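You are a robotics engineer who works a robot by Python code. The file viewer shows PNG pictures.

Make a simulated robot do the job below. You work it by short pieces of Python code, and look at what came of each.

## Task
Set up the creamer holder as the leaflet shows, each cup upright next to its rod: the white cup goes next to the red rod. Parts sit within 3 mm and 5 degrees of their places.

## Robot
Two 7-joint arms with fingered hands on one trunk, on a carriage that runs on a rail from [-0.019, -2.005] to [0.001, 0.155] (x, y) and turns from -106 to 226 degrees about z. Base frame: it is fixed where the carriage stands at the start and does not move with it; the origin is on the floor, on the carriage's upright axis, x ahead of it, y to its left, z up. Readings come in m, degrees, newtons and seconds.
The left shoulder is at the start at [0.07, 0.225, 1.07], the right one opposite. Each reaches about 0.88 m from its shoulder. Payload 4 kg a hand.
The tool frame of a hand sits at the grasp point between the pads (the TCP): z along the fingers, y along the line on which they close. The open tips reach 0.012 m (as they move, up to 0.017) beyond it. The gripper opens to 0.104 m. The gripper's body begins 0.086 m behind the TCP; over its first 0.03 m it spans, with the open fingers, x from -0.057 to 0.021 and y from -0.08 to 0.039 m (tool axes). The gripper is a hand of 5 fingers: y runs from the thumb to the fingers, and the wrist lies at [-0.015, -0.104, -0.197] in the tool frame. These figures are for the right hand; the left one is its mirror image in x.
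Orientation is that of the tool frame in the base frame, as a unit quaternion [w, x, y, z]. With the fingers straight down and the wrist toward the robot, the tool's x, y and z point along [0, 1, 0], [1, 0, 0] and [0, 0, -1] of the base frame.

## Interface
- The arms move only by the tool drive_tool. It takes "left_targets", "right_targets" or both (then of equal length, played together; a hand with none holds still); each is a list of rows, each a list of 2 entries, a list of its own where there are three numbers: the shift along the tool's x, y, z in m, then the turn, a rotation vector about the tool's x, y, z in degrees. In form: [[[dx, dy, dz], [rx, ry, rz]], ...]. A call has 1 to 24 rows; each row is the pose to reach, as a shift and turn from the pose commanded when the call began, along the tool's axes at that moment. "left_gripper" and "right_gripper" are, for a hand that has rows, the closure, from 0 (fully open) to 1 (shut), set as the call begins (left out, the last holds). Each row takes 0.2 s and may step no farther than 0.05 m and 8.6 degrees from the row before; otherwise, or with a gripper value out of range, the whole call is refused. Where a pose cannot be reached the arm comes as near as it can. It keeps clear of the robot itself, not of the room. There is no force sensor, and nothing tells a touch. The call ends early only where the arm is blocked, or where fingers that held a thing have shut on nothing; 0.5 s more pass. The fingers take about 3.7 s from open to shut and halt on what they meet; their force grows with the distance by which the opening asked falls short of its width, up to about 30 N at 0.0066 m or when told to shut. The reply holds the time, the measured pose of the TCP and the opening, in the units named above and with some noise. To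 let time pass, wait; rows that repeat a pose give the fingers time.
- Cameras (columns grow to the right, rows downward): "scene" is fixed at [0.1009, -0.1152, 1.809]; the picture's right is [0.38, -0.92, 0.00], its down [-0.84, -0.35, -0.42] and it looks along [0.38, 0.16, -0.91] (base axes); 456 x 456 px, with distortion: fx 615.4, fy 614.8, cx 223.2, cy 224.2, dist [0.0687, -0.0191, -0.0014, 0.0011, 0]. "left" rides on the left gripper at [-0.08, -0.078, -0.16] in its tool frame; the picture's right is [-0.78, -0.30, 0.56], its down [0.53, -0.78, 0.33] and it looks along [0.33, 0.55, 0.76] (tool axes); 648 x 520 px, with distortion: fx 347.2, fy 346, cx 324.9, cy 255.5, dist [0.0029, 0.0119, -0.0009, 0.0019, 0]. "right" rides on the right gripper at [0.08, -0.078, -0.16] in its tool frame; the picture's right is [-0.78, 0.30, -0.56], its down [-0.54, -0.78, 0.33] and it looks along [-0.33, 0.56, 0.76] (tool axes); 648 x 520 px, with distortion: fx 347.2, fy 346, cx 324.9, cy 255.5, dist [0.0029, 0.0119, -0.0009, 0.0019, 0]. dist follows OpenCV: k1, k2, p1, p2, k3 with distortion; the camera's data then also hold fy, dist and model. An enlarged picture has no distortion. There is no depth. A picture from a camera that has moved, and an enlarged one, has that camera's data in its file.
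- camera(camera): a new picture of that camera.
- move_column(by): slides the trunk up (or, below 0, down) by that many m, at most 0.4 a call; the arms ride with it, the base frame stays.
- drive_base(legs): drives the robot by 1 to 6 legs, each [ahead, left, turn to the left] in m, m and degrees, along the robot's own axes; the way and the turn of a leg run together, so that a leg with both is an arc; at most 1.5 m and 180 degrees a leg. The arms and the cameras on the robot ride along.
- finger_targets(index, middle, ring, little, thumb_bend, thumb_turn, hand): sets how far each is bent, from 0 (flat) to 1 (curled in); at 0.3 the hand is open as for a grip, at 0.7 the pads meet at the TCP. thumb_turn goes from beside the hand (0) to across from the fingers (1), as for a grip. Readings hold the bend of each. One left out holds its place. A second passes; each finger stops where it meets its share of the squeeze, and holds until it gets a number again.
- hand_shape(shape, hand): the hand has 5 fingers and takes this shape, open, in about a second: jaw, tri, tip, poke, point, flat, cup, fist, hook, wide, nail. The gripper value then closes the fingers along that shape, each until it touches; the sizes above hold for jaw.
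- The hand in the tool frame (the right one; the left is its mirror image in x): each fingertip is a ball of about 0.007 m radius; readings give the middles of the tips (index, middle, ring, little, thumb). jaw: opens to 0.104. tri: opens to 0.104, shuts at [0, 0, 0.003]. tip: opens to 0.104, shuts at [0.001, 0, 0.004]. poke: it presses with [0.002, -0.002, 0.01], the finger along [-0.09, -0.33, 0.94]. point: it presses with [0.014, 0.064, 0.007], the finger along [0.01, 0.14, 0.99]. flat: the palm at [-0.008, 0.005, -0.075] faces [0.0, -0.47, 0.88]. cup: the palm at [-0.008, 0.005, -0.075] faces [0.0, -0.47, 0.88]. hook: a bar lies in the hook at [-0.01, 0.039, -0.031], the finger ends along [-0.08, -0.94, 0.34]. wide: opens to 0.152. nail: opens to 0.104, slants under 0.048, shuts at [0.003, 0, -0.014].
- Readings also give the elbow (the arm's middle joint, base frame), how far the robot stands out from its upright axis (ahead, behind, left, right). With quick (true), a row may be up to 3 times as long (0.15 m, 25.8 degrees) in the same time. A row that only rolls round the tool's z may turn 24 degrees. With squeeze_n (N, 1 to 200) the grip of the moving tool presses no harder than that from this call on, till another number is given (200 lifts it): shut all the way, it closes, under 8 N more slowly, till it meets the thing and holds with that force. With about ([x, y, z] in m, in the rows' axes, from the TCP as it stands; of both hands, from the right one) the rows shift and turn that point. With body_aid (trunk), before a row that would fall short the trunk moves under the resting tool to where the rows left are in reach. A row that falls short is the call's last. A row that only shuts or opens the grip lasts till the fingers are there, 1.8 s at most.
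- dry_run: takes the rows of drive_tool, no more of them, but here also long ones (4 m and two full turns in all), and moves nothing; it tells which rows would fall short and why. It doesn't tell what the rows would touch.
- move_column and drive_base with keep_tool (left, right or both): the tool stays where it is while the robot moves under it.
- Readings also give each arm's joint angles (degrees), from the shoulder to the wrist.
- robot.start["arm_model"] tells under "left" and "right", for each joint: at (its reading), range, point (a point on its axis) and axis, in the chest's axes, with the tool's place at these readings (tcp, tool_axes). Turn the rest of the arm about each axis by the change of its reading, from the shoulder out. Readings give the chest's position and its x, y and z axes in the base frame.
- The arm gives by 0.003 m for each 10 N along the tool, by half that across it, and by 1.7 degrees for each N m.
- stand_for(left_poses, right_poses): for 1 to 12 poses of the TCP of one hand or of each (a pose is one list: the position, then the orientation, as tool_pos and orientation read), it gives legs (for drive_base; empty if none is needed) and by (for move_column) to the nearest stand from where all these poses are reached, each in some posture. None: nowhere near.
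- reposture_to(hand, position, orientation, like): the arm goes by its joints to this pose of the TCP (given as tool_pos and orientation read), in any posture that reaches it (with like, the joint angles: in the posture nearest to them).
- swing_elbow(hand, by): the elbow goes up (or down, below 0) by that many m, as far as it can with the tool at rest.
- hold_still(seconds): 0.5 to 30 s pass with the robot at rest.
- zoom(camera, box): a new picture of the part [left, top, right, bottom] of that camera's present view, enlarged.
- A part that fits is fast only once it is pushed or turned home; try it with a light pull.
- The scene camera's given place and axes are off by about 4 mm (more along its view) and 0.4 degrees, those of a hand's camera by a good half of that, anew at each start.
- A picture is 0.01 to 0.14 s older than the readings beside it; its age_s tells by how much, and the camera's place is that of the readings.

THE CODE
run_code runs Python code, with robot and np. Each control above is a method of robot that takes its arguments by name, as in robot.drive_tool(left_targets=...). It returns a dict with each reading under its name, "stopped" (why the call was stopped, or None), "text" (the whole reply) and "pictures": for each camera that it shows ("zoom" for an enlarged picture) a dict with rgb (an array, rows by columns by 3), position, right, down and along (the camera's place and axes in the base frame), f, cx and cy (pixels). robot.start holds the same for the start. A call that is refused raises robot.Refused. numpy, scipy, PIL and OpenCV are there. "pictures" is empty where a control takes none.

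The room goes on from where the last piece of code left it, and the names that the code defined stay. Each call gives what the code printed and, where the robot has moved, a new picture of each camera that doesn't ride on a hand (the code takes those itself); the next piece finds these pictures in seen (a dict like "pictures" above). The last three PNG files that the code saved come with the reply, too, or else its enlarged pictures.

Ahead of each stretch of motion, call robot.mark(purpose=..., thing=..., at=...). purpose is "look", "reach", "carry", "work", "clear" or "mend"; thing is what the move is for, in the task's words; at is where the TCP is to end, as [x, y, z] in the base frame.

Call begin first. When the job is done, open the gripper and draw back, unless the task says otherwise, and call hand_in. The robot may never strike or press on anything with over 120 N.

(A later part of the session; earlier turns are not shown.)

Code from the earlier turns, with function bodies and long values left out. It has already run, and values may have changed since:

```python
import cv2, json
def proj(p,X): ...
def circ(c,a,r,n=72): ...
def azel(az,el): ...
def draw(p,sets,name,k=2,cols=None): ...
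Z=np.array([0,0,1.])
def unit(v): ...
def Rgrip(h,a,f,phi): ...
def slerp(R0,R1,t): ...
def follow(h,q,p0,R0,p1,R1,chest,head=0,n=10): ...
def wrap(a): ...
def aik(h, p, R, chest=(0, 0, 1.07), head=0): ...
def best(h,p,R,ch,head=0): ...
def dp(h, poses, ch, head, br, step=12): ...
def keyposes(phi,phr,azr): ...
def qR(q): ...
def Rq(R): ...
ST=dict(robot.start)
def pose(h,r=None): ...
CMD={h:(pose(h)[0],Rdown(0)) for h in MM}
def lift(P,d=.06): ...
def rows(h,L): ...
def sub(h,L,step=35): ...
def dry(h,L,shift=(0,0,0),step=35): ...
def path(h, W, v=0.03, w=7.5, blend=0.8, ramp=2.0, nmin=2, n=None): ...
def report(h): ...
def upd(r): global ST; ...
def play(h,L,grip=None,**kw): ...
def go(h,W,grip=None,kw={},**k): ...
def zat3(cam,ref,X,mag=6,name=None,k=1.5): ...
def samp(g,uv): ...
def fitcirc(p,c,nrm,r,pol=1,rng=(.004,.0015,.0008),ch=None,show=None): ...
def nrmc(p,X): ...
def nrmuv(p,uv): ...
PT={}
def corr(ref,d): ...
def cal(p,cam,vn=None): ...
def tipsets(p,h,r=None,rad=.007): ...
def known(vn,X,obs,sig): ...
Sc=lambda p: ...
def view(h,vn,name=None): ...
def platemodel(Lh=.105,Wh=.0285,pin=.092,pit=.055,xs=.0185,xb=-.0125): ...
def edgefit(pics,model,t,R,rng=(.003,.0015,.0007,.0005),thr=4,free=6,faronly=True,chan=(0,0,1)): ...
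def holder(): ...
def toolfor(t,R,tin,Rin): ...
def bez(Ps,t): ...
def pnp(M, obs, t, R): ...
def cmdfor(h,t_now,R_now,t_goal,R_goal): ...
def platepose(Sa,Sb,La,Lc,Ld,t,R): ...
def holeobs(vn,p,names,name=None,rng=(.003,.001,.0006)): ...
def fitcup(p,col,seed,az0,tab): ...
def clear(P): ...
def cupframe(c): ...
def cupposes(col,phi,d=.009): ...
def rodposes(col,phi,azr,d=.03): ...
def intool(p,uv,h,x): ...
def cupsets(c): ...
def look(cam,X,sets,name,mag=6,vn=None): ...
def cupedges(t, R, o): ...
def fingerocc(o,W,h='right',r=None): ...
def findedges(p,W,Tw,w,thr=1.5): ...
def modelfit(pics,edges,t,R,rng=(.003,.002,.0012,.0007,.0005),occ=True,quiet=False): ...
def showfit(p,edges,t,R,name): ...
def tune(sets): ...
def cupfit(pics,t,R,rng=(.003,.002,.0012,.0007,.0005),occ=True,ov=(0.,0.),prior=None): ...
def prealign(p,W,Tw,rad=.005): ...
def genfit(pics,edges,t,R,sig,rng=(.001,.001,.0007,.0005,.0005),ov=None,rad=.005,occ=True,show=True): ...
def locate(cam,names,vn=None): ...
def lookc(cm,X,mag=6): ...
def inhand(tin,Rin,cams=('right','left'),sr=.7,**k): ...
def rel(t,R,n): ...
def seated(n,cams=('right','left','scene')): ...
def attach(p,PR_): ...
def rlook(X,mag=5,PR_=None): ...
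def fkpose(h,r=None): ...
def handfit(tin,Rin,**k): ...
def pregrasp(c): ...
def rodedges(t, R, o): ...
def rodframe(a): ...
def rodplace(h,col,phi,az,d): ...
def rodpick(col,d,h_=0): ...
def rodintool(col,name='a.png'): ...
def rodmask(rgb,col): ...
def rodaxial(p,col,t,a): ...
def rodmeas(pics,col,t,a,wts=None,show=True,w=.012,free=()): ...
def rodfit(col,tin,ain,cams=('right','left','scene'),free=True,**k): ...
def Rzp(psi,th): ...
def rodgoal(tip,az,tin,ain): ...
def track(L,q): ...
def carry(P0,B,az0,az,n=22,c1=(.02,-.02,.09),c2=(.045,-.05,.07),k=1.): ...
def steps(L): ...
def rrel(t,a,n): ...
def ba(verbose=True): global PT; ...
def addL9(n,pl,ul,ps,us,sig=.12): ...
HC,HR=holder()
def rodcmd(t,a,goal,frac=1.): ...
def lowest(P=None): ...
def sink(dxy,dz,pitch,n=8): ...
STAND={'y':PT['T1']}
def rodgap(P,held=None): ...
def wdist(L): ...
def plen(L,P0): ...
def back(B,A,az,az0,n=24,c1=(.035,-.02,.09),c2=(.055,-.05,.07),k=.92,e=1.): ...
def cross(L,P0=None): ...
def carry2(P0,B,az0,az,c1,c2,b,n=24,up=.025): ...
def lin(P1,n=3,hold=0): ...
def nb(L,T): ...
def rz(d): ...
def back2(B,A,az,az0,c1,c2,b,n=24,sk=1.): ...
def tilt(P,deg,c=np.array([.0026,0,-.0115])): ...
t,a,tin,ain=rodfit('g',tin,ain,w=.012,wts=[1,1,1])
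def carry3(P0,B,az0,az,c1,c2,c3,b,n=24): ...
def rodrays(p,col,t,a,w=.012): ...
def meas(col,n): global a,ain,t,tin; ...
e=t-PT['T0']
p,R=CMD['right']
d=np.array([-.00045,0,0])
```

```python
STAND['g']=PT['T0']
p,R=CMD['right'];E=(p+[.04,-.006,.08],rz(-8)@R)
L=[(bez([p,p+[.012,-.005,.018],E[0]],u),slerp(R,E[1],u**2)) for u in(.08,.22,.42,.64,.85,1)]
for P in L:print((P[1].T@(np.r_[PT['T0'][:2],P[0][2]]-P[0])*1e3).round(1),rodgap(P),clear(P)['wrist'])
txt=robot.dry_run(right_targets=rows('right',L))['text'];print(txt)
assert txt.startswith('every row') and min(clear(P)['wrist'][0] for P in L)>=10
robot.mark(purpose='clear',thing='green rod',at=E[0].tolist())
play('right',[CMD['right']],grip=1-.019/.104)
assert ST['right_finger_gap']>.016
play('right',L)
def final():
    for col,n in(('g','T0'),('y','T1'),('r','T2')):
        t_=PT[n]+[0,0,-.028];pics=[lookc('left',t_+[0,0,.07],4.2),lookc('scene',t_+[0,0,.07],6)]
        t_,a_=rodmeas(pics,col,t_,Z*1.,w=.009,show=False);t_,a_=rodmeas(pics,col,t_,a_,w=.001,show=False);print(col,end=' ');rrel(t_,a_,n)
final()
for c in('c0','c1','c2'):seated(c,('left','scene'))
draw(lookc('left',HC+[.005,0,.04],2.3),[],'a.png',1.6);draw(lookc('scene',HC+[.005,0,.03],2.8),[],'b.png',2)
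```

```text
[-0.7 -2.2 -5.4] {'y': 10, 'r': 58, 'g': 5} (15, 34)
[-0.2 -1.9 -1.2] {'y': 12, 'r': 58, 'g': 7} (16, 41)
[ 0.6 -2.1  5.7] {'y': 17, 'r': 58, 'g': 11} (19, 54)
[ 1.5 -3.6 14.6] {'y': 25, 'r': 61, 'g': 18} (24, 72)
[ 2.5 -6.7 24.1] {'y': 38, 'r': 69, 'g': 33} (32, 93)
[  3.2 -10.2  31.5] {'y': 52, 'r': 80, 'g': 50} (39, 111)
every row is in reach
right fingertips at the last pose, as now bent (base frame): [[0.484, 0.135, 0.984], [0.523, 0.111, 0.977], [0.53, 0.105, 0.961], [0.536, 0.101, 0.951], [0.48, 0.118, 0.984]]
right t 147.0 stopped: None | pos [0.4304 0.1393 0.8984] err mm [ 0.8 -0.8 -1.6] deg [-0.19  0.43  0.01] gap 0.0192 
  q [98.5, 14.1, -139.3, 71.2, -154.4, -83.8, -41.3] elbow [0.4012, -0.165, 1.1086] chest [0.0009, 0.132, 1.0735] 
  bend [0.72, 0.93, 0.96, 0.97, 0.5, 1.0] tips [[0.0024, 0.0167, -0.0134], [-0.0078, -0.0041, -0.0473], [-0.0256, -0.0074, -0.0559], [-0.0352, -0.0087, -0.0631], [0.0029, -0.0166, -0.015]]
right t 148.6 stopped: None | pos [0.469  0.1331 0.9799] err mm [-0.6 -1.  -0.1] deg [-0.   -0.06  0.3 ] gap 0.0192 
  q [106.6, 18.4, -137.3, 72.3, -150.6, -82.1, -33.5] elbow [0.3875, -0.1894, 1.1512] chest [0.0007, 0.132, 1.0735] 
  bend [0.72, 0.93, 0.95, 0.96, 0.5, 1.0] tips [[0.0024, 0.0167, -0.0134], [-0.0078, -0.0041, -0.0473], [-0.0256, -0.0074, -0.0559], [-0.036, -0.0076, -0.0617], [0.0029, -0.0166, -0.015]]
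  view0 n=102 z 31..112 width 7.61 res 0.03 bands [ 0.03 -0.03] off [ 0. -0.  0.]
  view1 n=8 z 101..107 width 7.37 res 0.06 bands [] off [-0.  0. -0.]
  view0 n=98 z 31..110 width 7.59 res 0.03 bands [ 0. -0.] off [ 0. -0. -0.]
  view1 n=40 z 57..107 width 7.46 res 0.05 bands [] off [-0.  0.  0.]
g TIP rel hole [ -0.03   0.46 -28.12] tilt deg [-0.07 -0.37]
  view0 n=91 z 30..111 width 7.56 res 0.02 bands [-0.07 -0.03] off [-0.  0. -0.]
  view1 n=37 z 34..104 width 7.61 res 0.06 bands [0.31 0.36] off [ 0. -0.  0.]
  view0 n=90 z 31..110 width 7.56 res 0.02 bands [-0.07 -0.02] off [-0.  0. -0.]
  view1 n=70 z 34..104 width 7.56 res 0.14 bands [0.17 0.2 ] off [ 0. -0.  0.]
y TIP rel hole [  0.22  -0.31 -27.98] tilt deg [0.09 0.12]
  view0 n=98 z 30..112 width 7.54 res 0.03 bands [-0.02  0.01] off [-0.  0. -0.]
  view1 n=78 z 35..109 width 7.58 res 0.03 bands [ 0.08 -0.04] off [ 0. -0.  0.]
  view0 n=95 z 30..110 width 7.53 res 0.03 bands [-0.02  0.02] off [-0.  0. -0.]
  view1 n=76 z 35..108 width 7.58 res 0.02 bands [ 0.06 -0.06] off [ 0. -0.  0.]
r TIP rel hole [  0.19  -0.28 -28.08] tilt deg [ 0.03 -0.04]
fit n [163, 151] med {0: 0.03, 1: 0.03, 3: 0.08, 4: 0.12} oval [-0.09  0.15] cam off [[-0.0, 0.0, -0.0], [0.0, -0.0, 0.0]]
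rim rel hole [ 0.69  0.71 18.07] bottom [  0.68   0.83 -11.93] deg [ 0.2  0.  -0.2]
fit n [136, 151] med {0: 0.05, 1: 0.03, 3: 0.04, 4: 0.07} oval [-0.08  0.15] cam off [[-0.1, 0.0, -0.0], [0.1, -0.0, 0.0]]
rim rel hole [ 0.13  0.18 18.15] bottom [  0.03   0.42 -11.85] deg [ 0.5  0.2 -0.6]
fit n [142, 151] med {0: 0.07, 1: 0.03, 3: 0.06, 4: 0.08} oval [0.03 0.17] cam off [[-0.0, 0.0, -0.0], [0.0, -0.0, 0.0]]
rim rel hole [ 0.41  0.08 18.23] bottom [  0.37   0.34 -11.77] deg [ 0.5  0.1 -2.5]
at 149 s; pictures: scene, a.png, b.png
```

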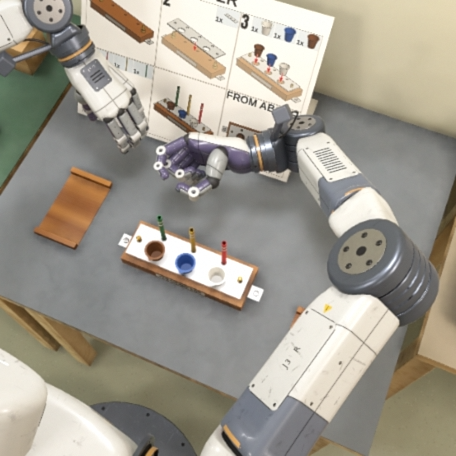

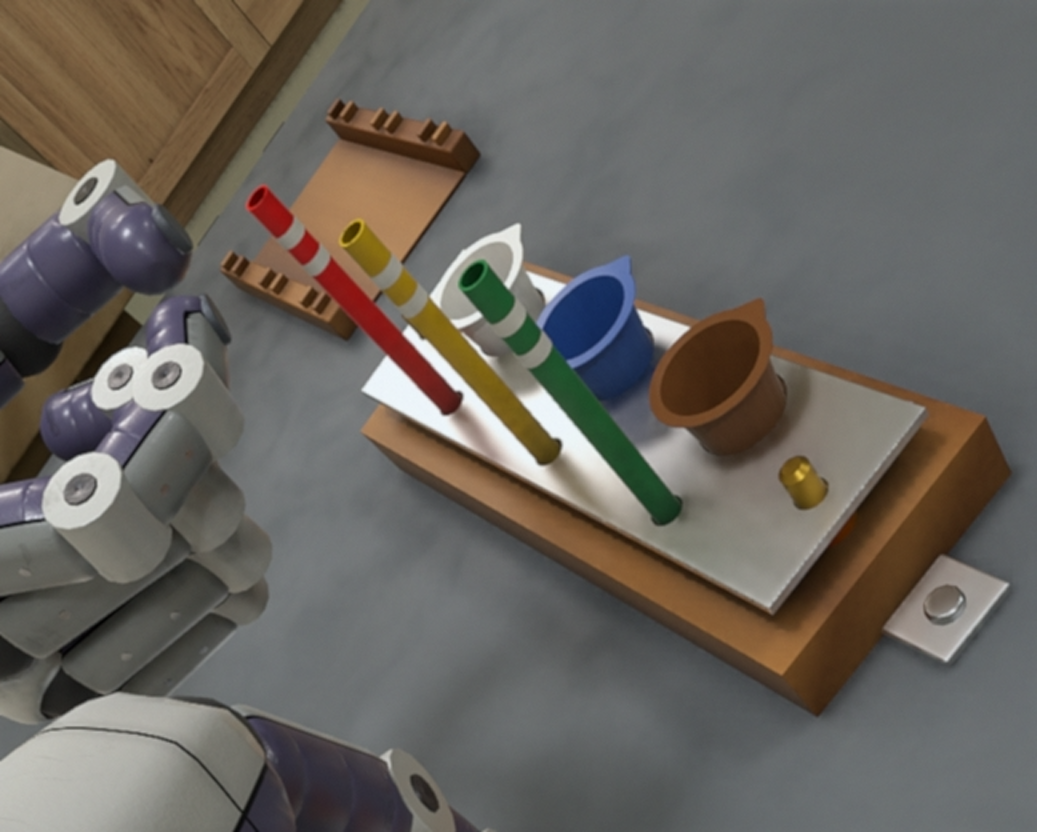

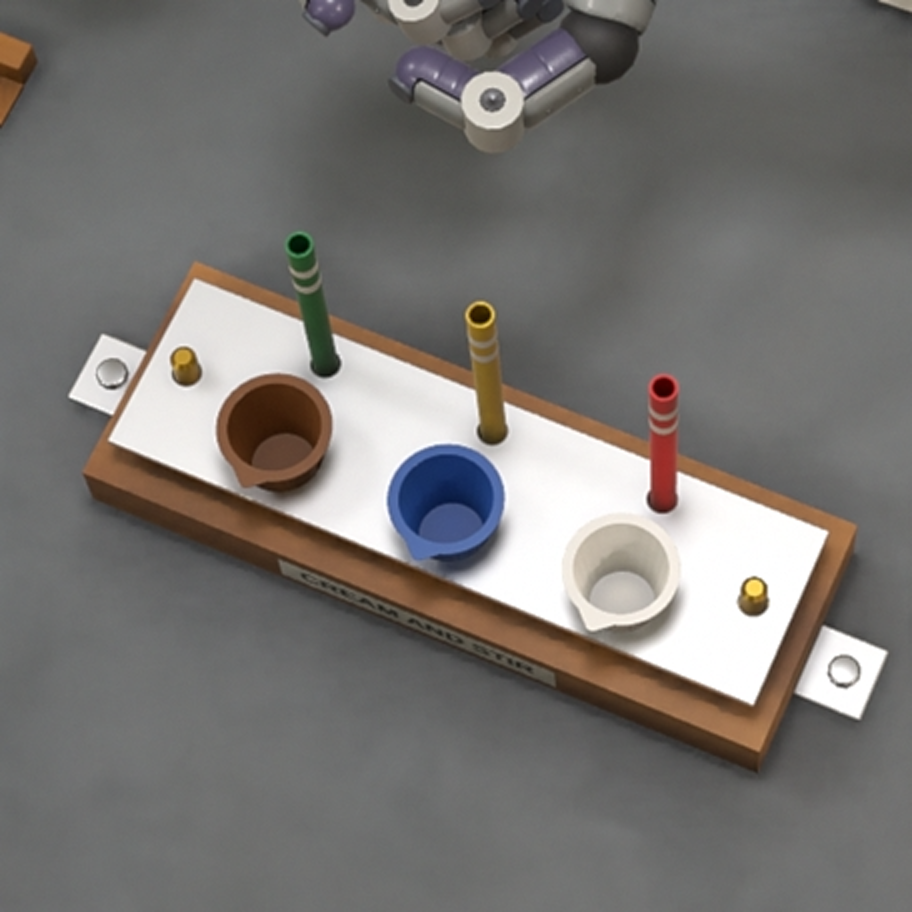

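```python
before=lookc('scene',HC+[.005,0,.03],2.8)['rgb'].copy()
p,R=CMD['right'];E=(p+[0,-.17,.08],rz(-22)@R)
pl_,Rl=CMD['left'];El=(pl_+[-.03,.06,.11],Rl)
U=np.arange(1,13)/12;U=3*U**2-2*U**3
LR=[(bez([p,p+[.012,-.04,.07],E[0]],u),slerp(R,E[1],u)) for u in U];LL=[(pl_+(El[0]-pl_)*u,Rl) for u in U]
print([min(rodgap(P).values()) for P in LR],[clear(P)['wrist'][0] for P in LR],track(LR,ST['right_joint angles'])[-1])
txt=robot.dry_run(right_targets=rows('right',LR),left_targets=rows('left',LL))['text'];print(txt)
assert txt.startswith('every row') and min(min(rodgap(P).values()) for P in LR)>40
robot.mark(purpose='clear',thing='creamer holder',at=E[0].tolist())
r=upd(robot.drive_tool(right_targets=rows('right',LR),left_targets=rows('left',LL),right_gripper=0.,left_gripper=0.));CMD['right']=E;CMD['left']=El
print(r['stopped']);report('right');report('left')
after=lookc('scene',HC+[.005,0,.03],2.8);draw(after,[],'a.png',2)
g=lambda im:cv2.GaussianBlur(im.astype(float),(0,0),1)[110:390].mean(2)
fl=cv2.calcOpticalFlowFarneback(g(before).astype(np.uint8),(g(after['rgb'])*g(before).mean()/g(after['rgb']).mean()).clip(0,255).astype(np.uint8),None,.5,1,11,3,5,1.1,0)
for n,dz in(('T0',.084),('T1',.084),('T2',.084),('c0',.018),('c1',.018),('c2',.018)):
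    u,v=proj(after,PT[n]+[-.018*(n[0]=='c'),0,dz])[0];print(n,'px shift',fl[int(v)-110,int(u)].round(2))
draw(lookc('scene',np.array([.70,.15,.94]),1.8),[],'b.png',2.4)
draw(lookc('scene',np.array([.665,.10,.875]),3),[],'c.png',2.4)
```

```text
[53, 58, 64, 74, 85, 93, 95, 101, 111, 121, 130, 133] [41, 47, 56, 67, 79, 93, 106, 119, 130, 139, 145, 147] [ 126.   50. -146.   90. -156.  -75.  -25.    1.    0.   26.  -35.  120.]
every row is in reach
left fingertips at the last pose, as now bent (base frame): [[0.505, 0.309, 1.032], [0.521, 0.302, 1.032], [0.536, 0.296, 1.036], [0.549, 0.289, 1.049], [0.543, 0.385, 1.032]]
right fingertips at the last pose, as now bent (base frame): [[0.492, -0.032, 1.063], [0.504, -0.072, 1.057], [0.508, -0.082, 1.041], [0.513, -0.088, 1.031], [0.47, -0.058, 1.064]]
None
right t 151.5 stopped: None | pos [ 0.4712 -0.0348  1.0579] err mm [ 1.6  1.1 -2.1] deg [-0.1   0.11  0.25] gap 0.1004 
  q [123.7, 50.8, -141.9, 88.9, -158.2, -74.9, -23.4] elbow [0.2668, -0.35, 1.1866] chest [0.0007, 0.1317, 1.0739] 
  bend [0.31, 0.93, 0.95, 0.96, 0.2, 0.97] tips [[-0.0005, 0.0582, 0.003], [-0.0076, -0.0031, -0.0472], [-0.0256, -0.0074, -0.0559], [-0.036, -0.0076, -0.0617], [-0.0002, -0.0602, 0.0014]]
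left t 151.5 stopped: None | pos [0.5262 0.3451 1.0362] err mm [-0.3 -0.5  1. ] deg [-0.    0.    0.11] gap 0.1028 
  q [105.6, 46.2, -87.2, 78.0, 134.5, -96.1, -71.7] elbow [0.3103, 0.5897, 1.1424] chest [0.0007, 0.1317, 1.0739] 
  bend [0.31, 0.3, 0.3, 0.32, 0.3, 0.97] tips [[-0.0058, 0.0572, 0.0031], [0.0108, 0.0592, 0.0039], [0.0283, 0.0602, 0.0002], [0.042, 0.0565, -0.0186], [0.0004, -0.0593, 0.0021]]
T0 px shift [ 0.09 -0.03]
T1 px shift [0.11 0.12]
T2 px shift [0.12 0.11]
c0 px shift [-0.12 -0.07]
c1 px shift [-0.07 -0.15]
c2 px shift [0.01 0.03]
at 152 s; pictures: scene, a.png, b.png, c.png
```

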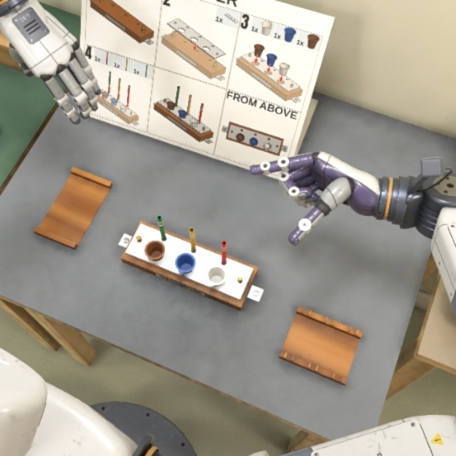

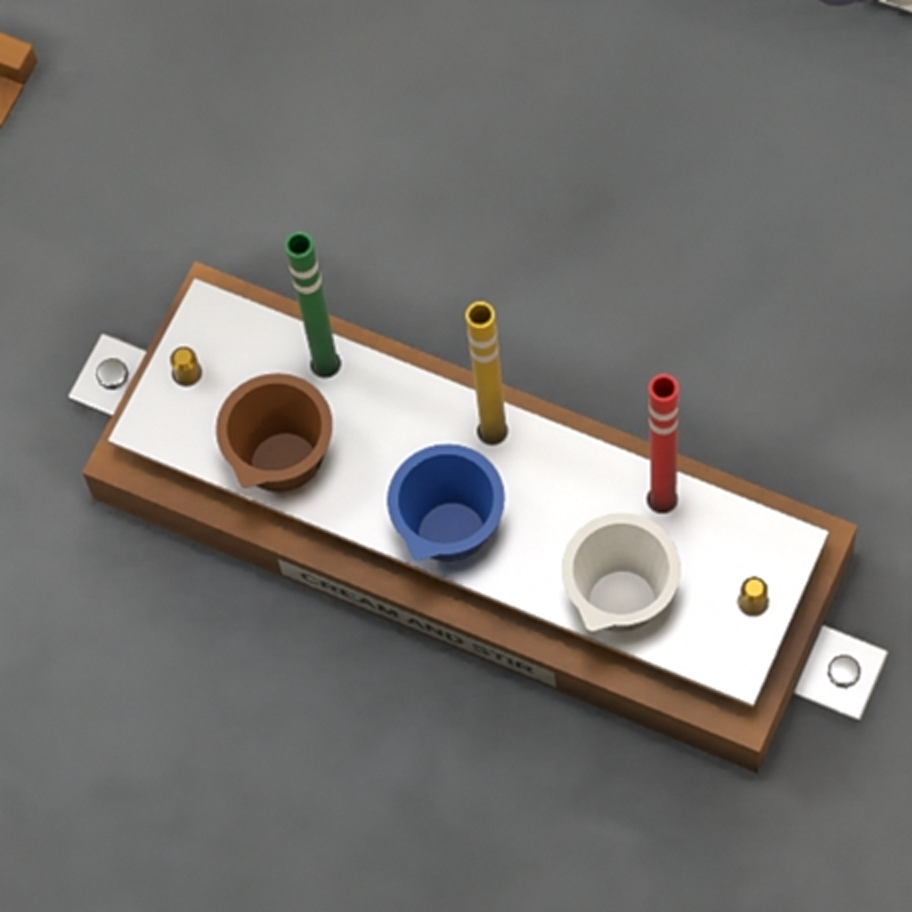

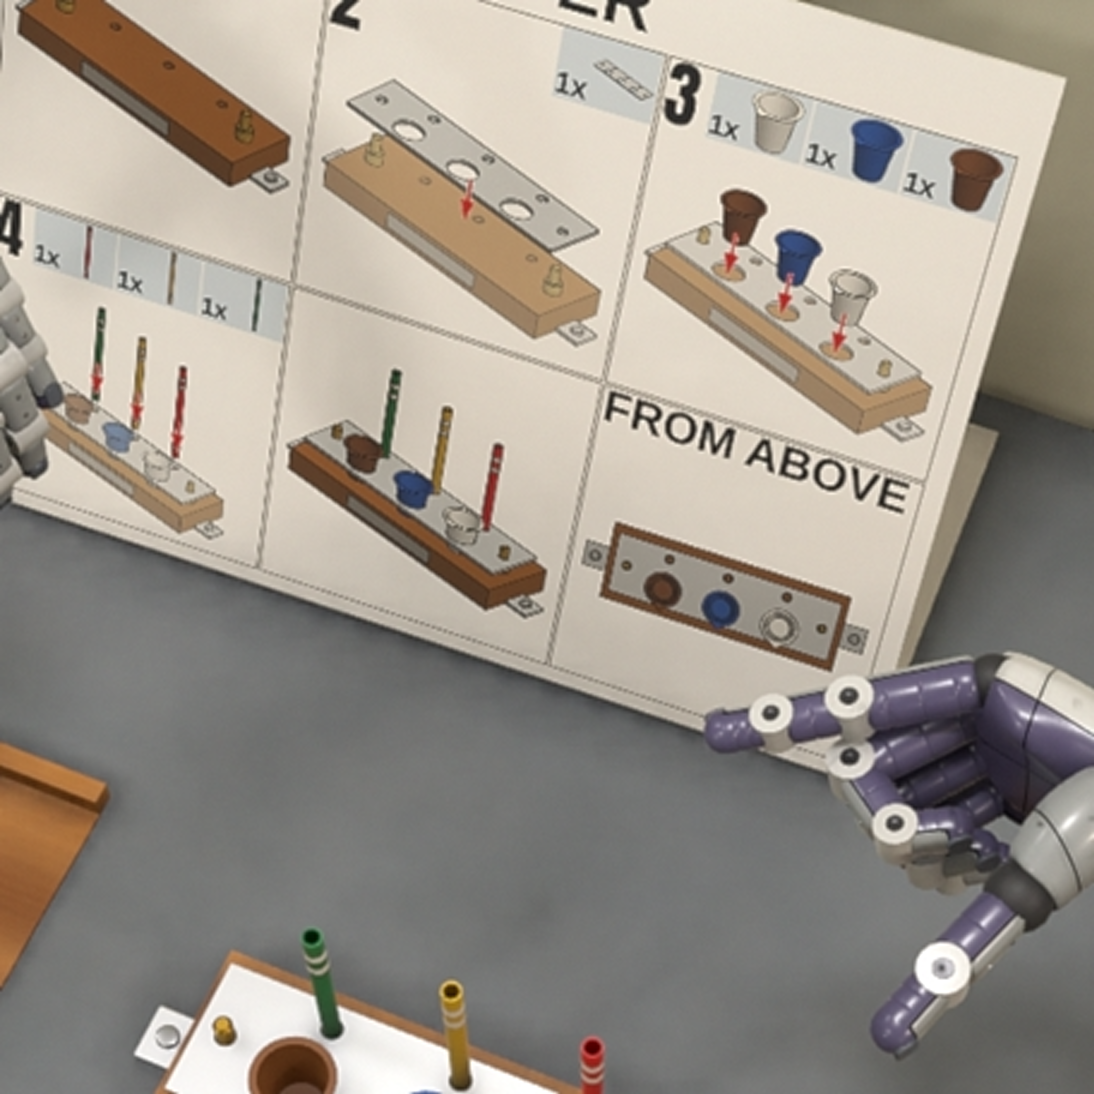

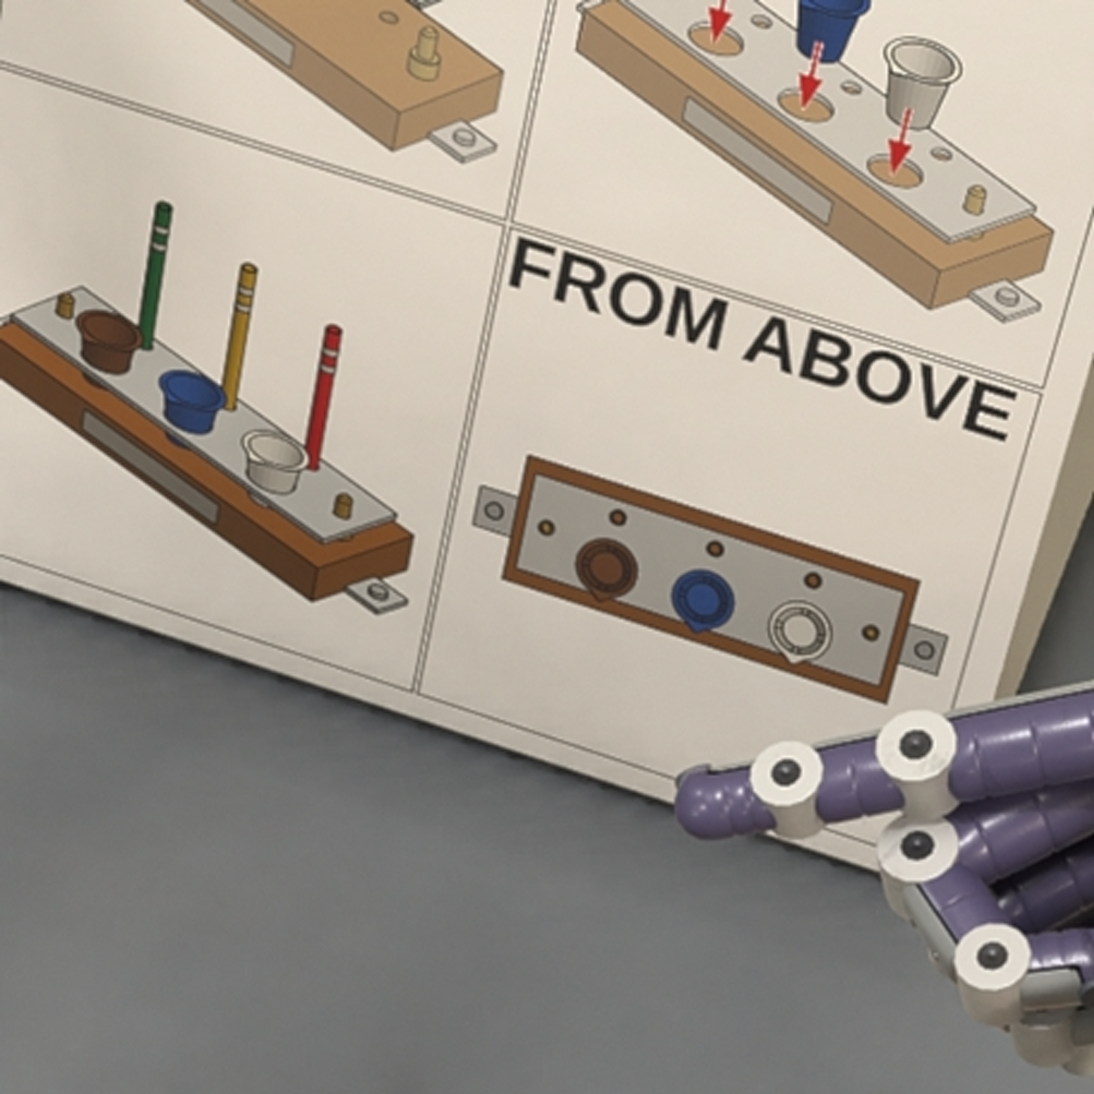

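Request:
hand_in()

```text
Handed in.
```

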